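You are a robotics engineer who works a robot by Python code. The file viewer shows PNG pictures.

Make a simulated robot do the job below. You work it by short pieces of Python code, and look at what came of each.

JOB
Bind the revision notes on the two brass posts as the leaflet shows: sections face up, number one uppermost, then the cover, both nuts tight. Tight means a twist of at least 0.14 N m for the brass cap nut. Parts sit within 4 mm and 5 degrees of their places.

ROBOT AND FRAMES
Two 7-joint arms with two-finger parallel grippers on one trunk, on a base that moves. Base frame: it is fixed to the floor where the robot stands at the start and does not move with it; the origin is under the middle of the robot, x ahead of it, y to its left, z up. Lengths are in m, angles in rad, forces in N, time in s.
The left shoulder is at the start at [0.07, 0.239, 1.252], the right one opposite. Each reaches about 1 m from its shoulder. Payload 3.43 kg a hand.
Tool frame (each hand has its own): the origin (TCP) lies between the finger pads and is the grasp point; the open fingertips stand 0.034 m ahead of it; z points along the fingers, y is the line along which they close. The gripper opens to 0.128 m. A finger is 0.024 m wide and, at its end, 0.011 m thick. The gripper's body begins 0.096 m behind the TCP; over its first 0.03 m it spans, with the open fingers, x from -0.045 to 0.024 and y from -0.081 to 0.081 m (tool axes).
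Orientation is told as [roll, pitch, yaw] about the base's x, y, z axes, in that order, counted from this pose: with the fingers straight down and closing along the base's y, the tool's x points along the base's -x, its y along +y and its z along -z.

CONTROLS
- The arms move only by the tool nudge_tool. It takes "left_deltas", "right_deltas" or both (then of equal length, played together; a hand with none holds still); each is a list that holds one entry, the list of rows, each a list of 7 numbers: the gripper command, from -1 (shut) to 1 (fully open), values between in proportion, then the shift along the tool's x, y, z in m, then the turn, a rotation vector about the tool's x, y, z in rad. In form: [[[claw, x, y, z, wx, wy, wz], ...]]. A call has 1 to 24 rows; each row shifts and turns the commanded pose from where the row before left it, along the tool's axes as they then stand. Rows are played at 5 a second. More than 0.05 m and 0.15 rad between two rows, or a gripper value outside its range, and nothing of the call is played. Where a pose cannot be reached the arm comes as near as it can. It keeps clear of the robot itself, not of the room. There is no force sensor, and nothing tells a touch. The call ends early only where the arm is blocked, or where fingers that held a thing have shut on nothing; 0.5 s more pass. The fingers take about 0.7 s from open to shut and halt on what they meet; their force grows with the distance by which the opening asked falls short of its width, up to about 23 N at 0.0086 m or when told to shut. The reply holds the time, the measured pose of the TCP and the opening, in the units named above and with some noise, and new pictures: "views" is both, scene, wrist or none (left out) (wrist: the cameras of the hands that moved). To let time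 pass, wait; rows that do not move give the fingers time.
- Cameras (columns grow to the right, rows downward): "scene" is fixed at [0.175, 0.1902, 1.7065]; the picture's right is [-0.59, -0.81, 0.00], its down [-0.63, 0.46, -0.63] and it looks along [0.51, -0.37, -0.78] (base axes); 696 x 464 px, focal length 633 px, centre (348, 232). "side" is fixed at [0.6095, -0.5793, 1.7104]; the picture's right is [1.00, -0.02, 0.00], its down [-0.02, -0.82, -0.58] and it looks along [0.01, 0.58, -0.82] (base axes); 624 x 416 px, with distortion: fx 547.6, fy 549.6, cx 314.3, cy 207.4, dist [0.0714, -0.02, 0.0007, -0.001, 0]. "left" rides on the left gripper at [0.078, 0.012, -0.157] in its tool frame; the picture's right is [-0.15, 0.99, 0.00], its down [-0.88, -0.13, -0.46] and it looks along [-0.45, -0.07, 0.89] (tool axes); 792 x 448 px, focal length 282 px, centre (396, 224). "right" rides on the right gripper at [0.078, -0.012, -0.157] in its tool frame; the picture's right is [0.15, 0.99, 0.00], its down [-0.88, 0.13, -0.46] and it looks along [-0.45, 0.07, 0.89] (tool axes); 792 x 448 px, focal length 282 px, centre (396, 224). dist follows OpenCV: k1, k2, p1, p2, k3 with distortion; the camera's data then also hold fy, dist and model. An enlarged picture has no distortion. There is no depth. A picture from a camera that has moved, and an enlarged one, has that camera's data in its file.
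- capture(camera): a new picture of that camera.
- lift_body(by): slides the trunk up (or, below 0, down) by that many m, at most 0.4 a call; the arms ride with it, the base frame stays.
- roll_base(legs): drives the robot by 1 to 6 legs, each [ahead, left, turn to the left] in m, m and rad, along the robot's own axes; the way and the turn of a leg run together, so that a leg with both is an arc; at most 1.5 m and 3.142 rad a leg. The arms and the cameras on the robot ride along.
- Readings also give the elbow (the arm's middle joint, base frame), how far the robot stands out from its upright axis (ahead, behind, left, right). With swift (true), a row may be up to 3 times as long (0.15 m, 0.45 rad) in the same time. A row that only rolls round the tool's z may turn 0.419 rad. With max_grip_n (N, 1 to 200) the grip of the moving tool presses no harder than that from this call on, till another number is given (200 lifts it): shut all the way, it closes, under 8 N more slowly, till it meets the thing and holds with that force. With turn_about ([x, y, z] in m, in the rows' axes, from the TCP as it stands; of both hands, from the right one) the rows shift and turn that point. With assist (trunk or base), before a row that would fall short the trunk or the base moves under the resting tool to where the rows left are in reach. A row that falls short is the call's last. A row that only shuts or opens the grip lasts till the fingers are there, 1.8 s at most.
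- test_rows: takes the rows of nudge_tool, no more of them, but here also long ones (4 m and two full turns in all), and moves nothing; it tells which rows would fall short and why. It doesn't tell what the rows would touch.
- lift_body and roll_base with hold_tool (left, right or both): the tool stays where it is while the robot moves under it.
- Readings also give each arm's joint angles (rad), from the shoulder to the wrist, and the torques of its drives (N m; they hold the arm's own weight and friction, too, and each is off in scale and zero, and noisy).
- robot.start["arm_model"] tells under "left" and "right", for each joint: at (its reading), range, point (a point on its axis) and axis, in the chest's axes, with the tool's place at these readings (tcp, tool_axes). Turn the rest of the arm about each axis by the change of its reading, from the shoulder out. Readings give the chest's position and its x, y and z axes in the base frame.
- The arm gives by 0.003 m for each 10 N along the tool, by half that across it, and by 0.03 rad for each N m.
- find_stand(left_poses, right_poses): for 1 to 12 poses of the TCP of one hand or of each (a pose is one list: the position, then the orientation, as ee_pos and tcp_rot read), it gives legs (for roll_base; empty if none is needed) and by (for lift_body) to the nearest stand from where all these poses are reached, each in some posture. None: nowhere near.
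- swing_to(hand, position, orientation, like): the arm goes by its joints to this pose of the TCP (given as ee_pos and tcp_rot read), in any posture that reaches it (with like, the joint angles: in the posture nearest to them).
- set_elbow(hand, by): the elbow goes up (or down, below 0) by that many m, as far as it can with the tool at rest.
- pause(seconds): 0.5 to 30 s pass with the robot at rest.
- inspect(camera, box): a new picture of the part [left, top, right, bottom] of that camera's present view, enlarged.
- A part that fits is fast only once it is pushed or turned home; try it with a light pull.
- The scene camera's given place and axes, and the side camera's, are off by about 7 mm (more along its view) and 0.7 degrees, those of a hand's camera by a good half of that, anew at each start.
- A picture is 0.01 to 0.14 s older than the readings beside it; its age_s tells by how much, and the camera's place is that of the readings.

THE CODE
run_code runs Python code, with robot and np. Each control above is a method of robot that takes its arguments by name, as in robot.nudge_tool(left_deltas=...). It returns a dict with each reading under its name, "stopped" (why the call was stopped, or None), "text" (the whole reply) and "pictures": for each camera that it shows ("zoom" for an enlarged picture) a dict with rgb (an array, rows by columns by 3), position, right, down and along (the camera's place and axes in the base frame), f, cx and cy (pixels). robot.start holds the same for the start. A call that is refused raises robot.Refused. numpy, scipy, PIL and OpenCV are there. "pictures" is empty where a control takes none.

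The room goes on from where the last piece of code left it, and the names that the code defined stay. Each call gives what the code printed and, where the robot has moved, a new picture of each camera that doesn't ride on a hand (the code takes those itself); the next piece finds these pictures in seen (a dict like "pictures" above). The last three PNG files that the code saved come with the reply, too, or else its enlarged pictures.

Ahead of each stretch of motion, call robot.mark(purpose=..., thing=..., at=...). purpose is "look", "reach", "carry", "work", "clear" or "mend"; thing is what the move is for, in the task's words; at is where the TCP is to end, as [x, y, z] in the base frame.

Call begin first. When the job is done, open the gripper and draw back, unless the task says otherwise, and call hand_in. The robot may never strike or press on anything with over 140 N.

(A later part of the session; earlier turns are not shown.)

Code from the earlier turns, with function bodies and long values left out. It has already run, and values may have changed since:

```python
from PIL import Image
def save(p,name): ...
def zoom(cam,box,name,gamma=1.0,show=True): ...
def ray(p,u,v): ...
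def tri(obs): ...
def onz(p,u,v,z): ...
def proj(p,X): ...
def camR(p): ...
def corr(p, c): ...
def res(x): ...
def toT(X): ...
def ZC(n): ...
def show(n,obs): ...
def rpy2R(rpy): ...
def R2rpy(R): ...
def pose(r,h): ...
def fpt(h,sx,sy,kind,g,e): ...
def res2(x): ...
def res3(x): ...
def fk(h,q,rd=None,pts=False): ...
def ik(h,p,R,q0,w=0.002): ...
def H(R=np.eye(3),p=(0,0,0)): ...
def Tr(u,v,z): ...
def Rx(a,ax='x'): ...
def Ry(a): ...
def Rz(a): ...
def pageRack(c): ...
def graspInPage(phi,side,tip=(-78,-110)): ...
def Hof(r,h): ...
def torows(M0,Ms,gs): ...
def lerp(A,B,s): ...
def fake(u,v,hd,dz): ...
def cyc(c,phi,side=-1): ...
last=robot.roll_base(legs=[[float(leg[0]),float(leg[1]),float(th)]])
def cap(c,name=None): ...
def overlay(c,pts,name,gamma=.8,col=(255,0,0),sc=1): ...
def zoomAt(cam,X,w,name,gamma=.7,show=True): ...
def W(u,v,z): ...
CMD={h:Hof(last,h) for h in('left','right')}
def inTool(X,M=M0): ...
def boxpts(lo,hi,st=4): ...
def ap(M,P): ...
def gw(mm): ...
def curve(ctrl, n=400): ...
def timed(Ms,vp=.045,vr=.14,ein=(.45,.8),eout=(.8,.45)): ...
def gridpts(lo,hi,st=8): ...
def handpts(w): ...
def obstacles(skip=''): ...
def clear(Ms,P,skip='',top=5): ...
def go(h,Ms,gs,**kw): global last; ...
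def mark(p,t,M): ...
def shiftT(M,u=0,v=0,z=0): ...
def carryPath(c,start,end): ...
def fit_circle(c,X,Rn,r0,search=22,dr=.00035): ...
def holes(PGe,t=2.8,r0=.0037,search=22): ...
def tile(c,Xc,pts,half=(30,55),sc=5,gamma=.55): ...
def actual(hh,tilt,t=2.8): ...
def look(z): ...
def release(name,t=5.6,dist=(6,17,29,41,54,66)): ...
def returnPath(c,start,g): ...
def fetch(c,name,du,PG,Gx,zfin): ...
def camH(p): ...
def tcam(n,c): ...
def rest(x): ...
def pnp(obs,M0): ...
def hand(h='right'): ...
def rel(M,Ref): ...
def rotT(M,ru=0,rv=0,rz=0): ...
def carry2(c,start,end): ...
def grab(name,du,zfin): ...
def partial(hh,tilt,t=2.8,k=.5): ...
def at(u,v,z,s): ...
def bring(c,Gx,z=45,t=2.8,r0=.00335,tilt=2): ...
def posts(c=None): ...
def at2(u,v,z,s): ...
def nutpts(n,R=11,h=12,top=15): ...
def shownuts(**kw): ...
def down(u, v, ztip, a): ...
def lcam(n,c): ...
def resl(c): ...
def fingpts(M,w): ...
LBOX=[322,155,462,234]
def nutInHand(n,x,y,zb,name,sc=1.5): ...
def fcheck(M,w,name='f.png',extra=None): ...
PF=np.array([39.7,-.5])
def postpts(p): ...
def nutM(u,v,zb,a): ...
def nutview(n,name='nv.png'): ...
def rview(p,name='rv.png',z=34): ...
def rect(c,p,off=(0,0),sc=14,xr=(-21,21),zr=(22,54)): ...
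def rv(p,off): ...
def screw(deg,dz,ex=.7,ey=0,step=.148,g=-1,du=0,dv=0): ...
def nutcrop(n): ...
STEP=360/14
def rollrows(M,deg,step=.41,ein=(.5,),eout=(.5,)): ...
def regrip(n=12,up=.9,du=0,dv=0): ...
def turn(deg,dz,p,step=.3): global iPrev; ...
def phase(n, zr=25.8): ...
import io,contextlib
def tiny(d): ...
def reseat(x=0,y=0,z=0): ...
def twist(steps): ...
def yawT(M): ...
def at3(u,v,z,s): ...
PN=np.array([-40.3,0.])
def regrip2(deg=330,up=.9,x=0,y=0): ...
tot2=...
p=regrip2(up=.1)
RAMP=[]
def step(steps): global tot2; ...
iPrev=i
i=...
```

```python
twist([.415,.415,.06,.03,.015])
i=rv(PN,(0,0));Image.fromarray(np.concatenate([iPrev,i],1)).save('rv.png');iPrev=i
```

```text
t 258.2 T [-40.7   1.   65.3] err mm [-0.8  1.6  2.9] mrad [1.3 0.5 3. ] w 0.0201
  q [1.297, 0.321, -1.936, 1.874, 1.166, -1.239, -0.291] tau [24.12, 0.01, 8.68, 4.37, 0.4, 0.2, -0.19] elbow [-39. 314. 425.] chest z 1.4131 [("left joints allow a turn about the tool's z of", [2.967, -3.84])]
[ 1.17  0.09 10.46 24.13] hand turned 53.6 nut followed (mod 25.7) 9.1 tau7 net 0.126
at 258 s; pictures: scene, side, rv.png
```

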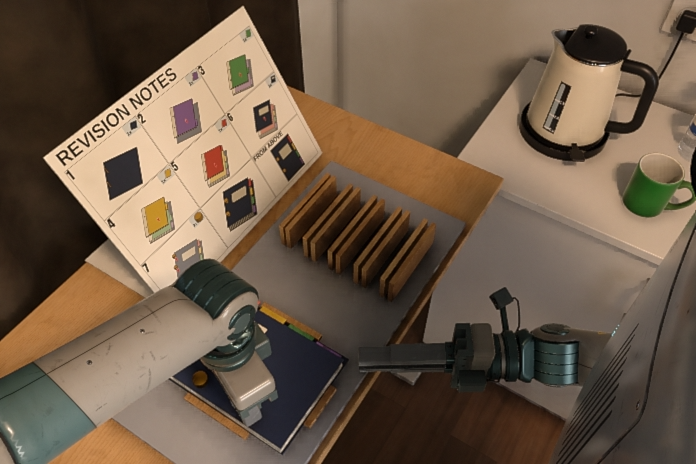

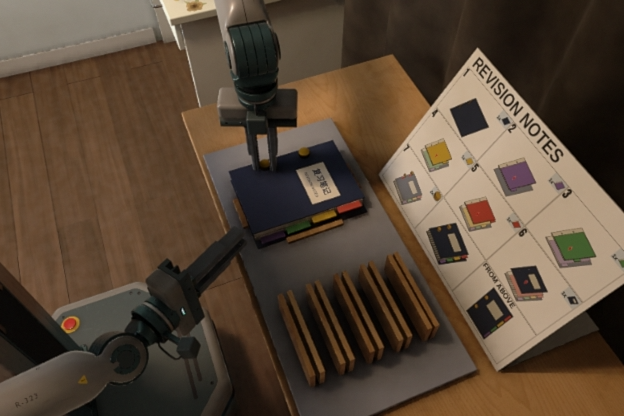

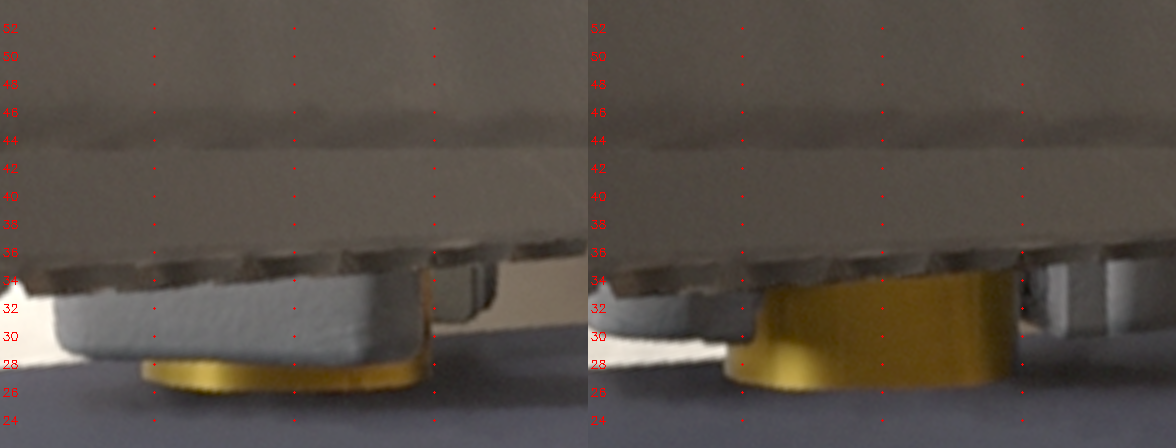

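```python
M0_=CMD['left'];R0_=CMD['right']
lp_=timed(curve([M0_,shiftT(M0_,0,0,90),shiftT(M0_,120,130,170)]),ein=(.25,.6),eout=(.7,.35))
n=len(lp_);rend=shiftT(R0_,-65,-45,40)
s=np.clip(np.arange(1,n+1)/(n-2),0,1);s=s*s*(3-2*s);rp_=[lerp(R0_,rend,x) for x in s]
Lr=torows(M0_,[M0_]+lp_,[gw(40)]+[gw(x) for x in np.interp(np.arange(n),[1,n-1],[40,100])])
Rr=torows(R0_,[R0_]+rp_,[gw(13)]*(n-1)+[gw(45),gw(80)])
t=robot.test_rows(left_deltas=[Lr],right_deltas=[Rr])['text'];print(n,t);assert 'every row' in t
mark('clear','second nut',lp_[-1])
last=robot.nudge_tool(left_deltas=[Lr],right_deltas=[Rr]);CMD['left']=lp_[-1];CMD['right']=rend
print(last['stopped'],toT(last['left_ee_pos']),toT(last['right_ee_pos']),last['left_width'],last['right_width'])
zoomAt('scene',W(0,-65,22),240,'sB',.6);zoomAt('side',W(0,-65,22),170,'dB',.6);_=zoomAt('right',W(-20,-50,22),170,'rB',.6)
```

```text
8 every row is in reach
None [ 79.7 129.4 234.9] [-224.2 -199.7   86.5] 0.0999 0.08
at 261 s; pictures: scene, side, sB.png, dB.png, rB.png
```

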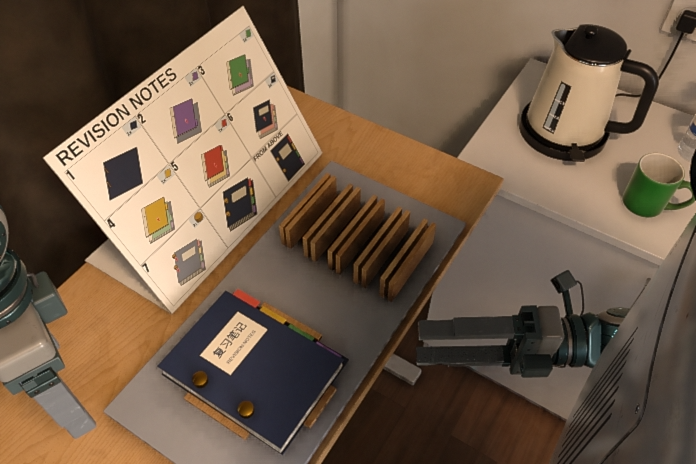

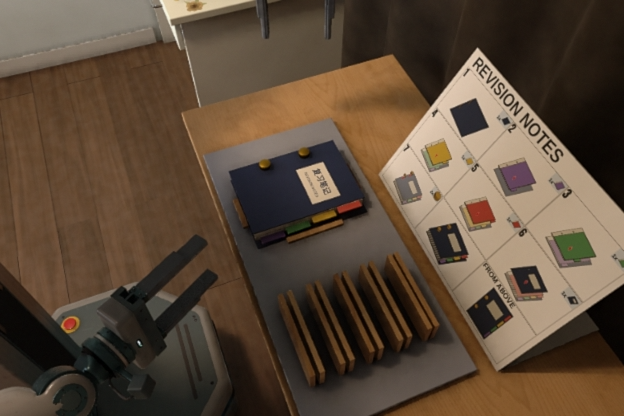

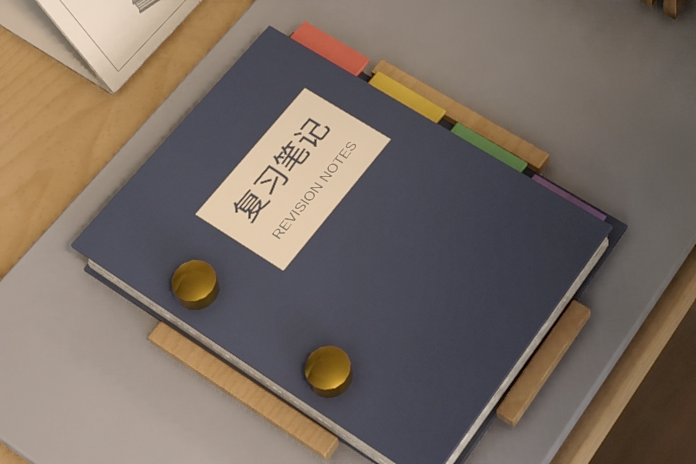

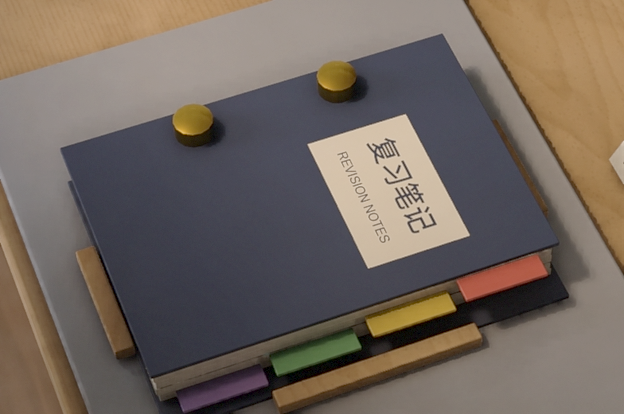

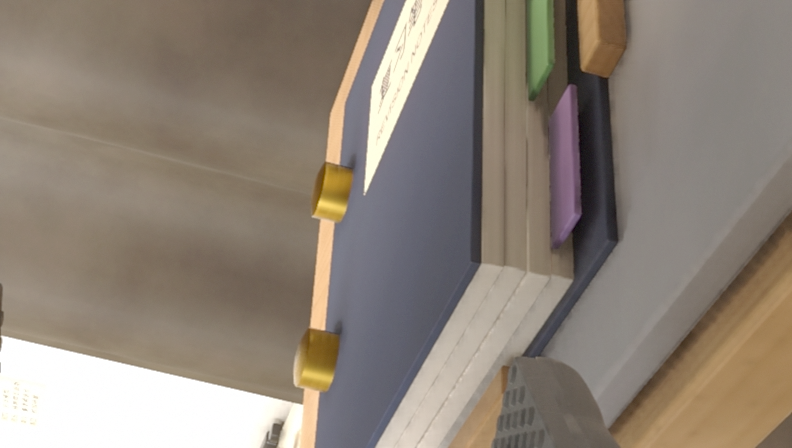

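```python
a,b=ZC('sB'),ZC('dB')
show('cover FL',[(a,70.5,246.5),(b,443,34)]);show('cover FR',[(a,269,26),(b,559,241)]);show('cover NR',[(a,610.5,225.5),(b,151,374)])
dn2=zoomAt('side',W(*PF,31),104,'dN2',show=False)
Image.fromarray(np.concatenate([tile(c,W(*PF,31),[],(44,44),6,.6) for c in(ZC('dN'),dn2)],1)).save('n1.png')
rows=[]
for cam,w in(('scene',116),('side',104)):
    ts=[]
    for u,v in[(105,13.3),(105,-134.7),(-105,-134.7),(-105,13.3)]:
        c=zoomAt(cam,W(u,v,12),w,'tmp',show=False);ts.append(tile(c,W(u,v,12),[W(u-.45,v-.45,z) for z in(.6,6.4,12.2,18,23.8)],(36,45),4,.5))
    rows.append(np.concatenate(ts,1))
Image.fromarray(np.concatenate(rows,0)).save('corners.png')
```

```text
cover FL [0.6596 0.1582 0.8904] [107.4  14.9  26.3] [0.0002, 0.0002]
cover FR [0.713  0.0173 0.8916] [ 106.3 -135.7   27.4] [0.0, 0.0]
cover NR [ 0.512  -0.0592  0.892 ] [-108.8 -134.5   27.8] [0.0002, 0.0002]
at 261 s; pictures: n1.png, corners.png
```

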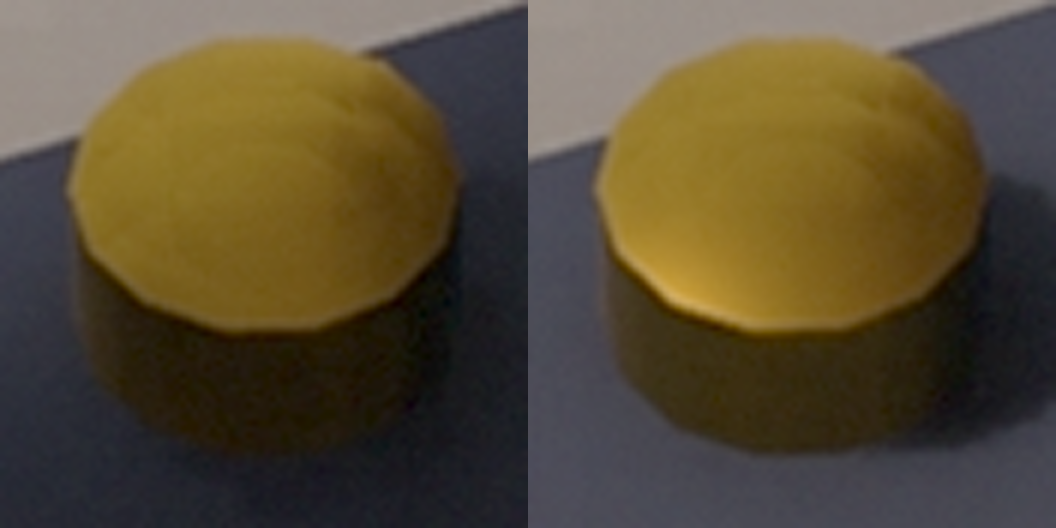

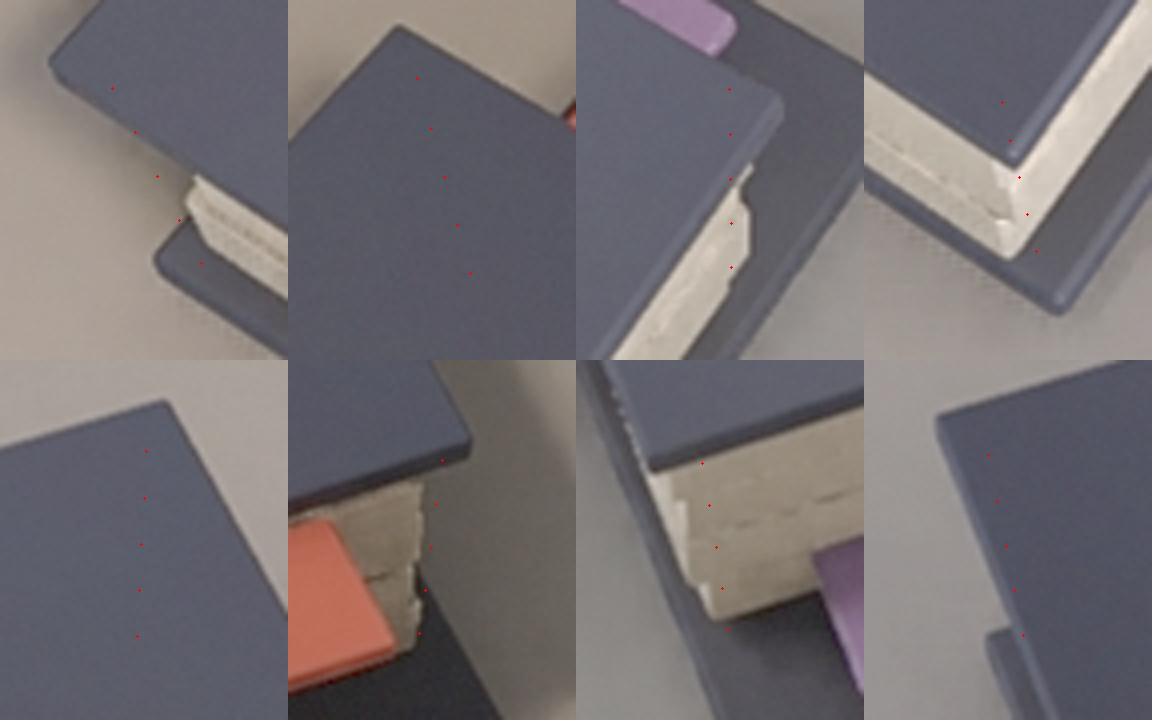

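Request:
hand_in()

```text
Handed in.
```

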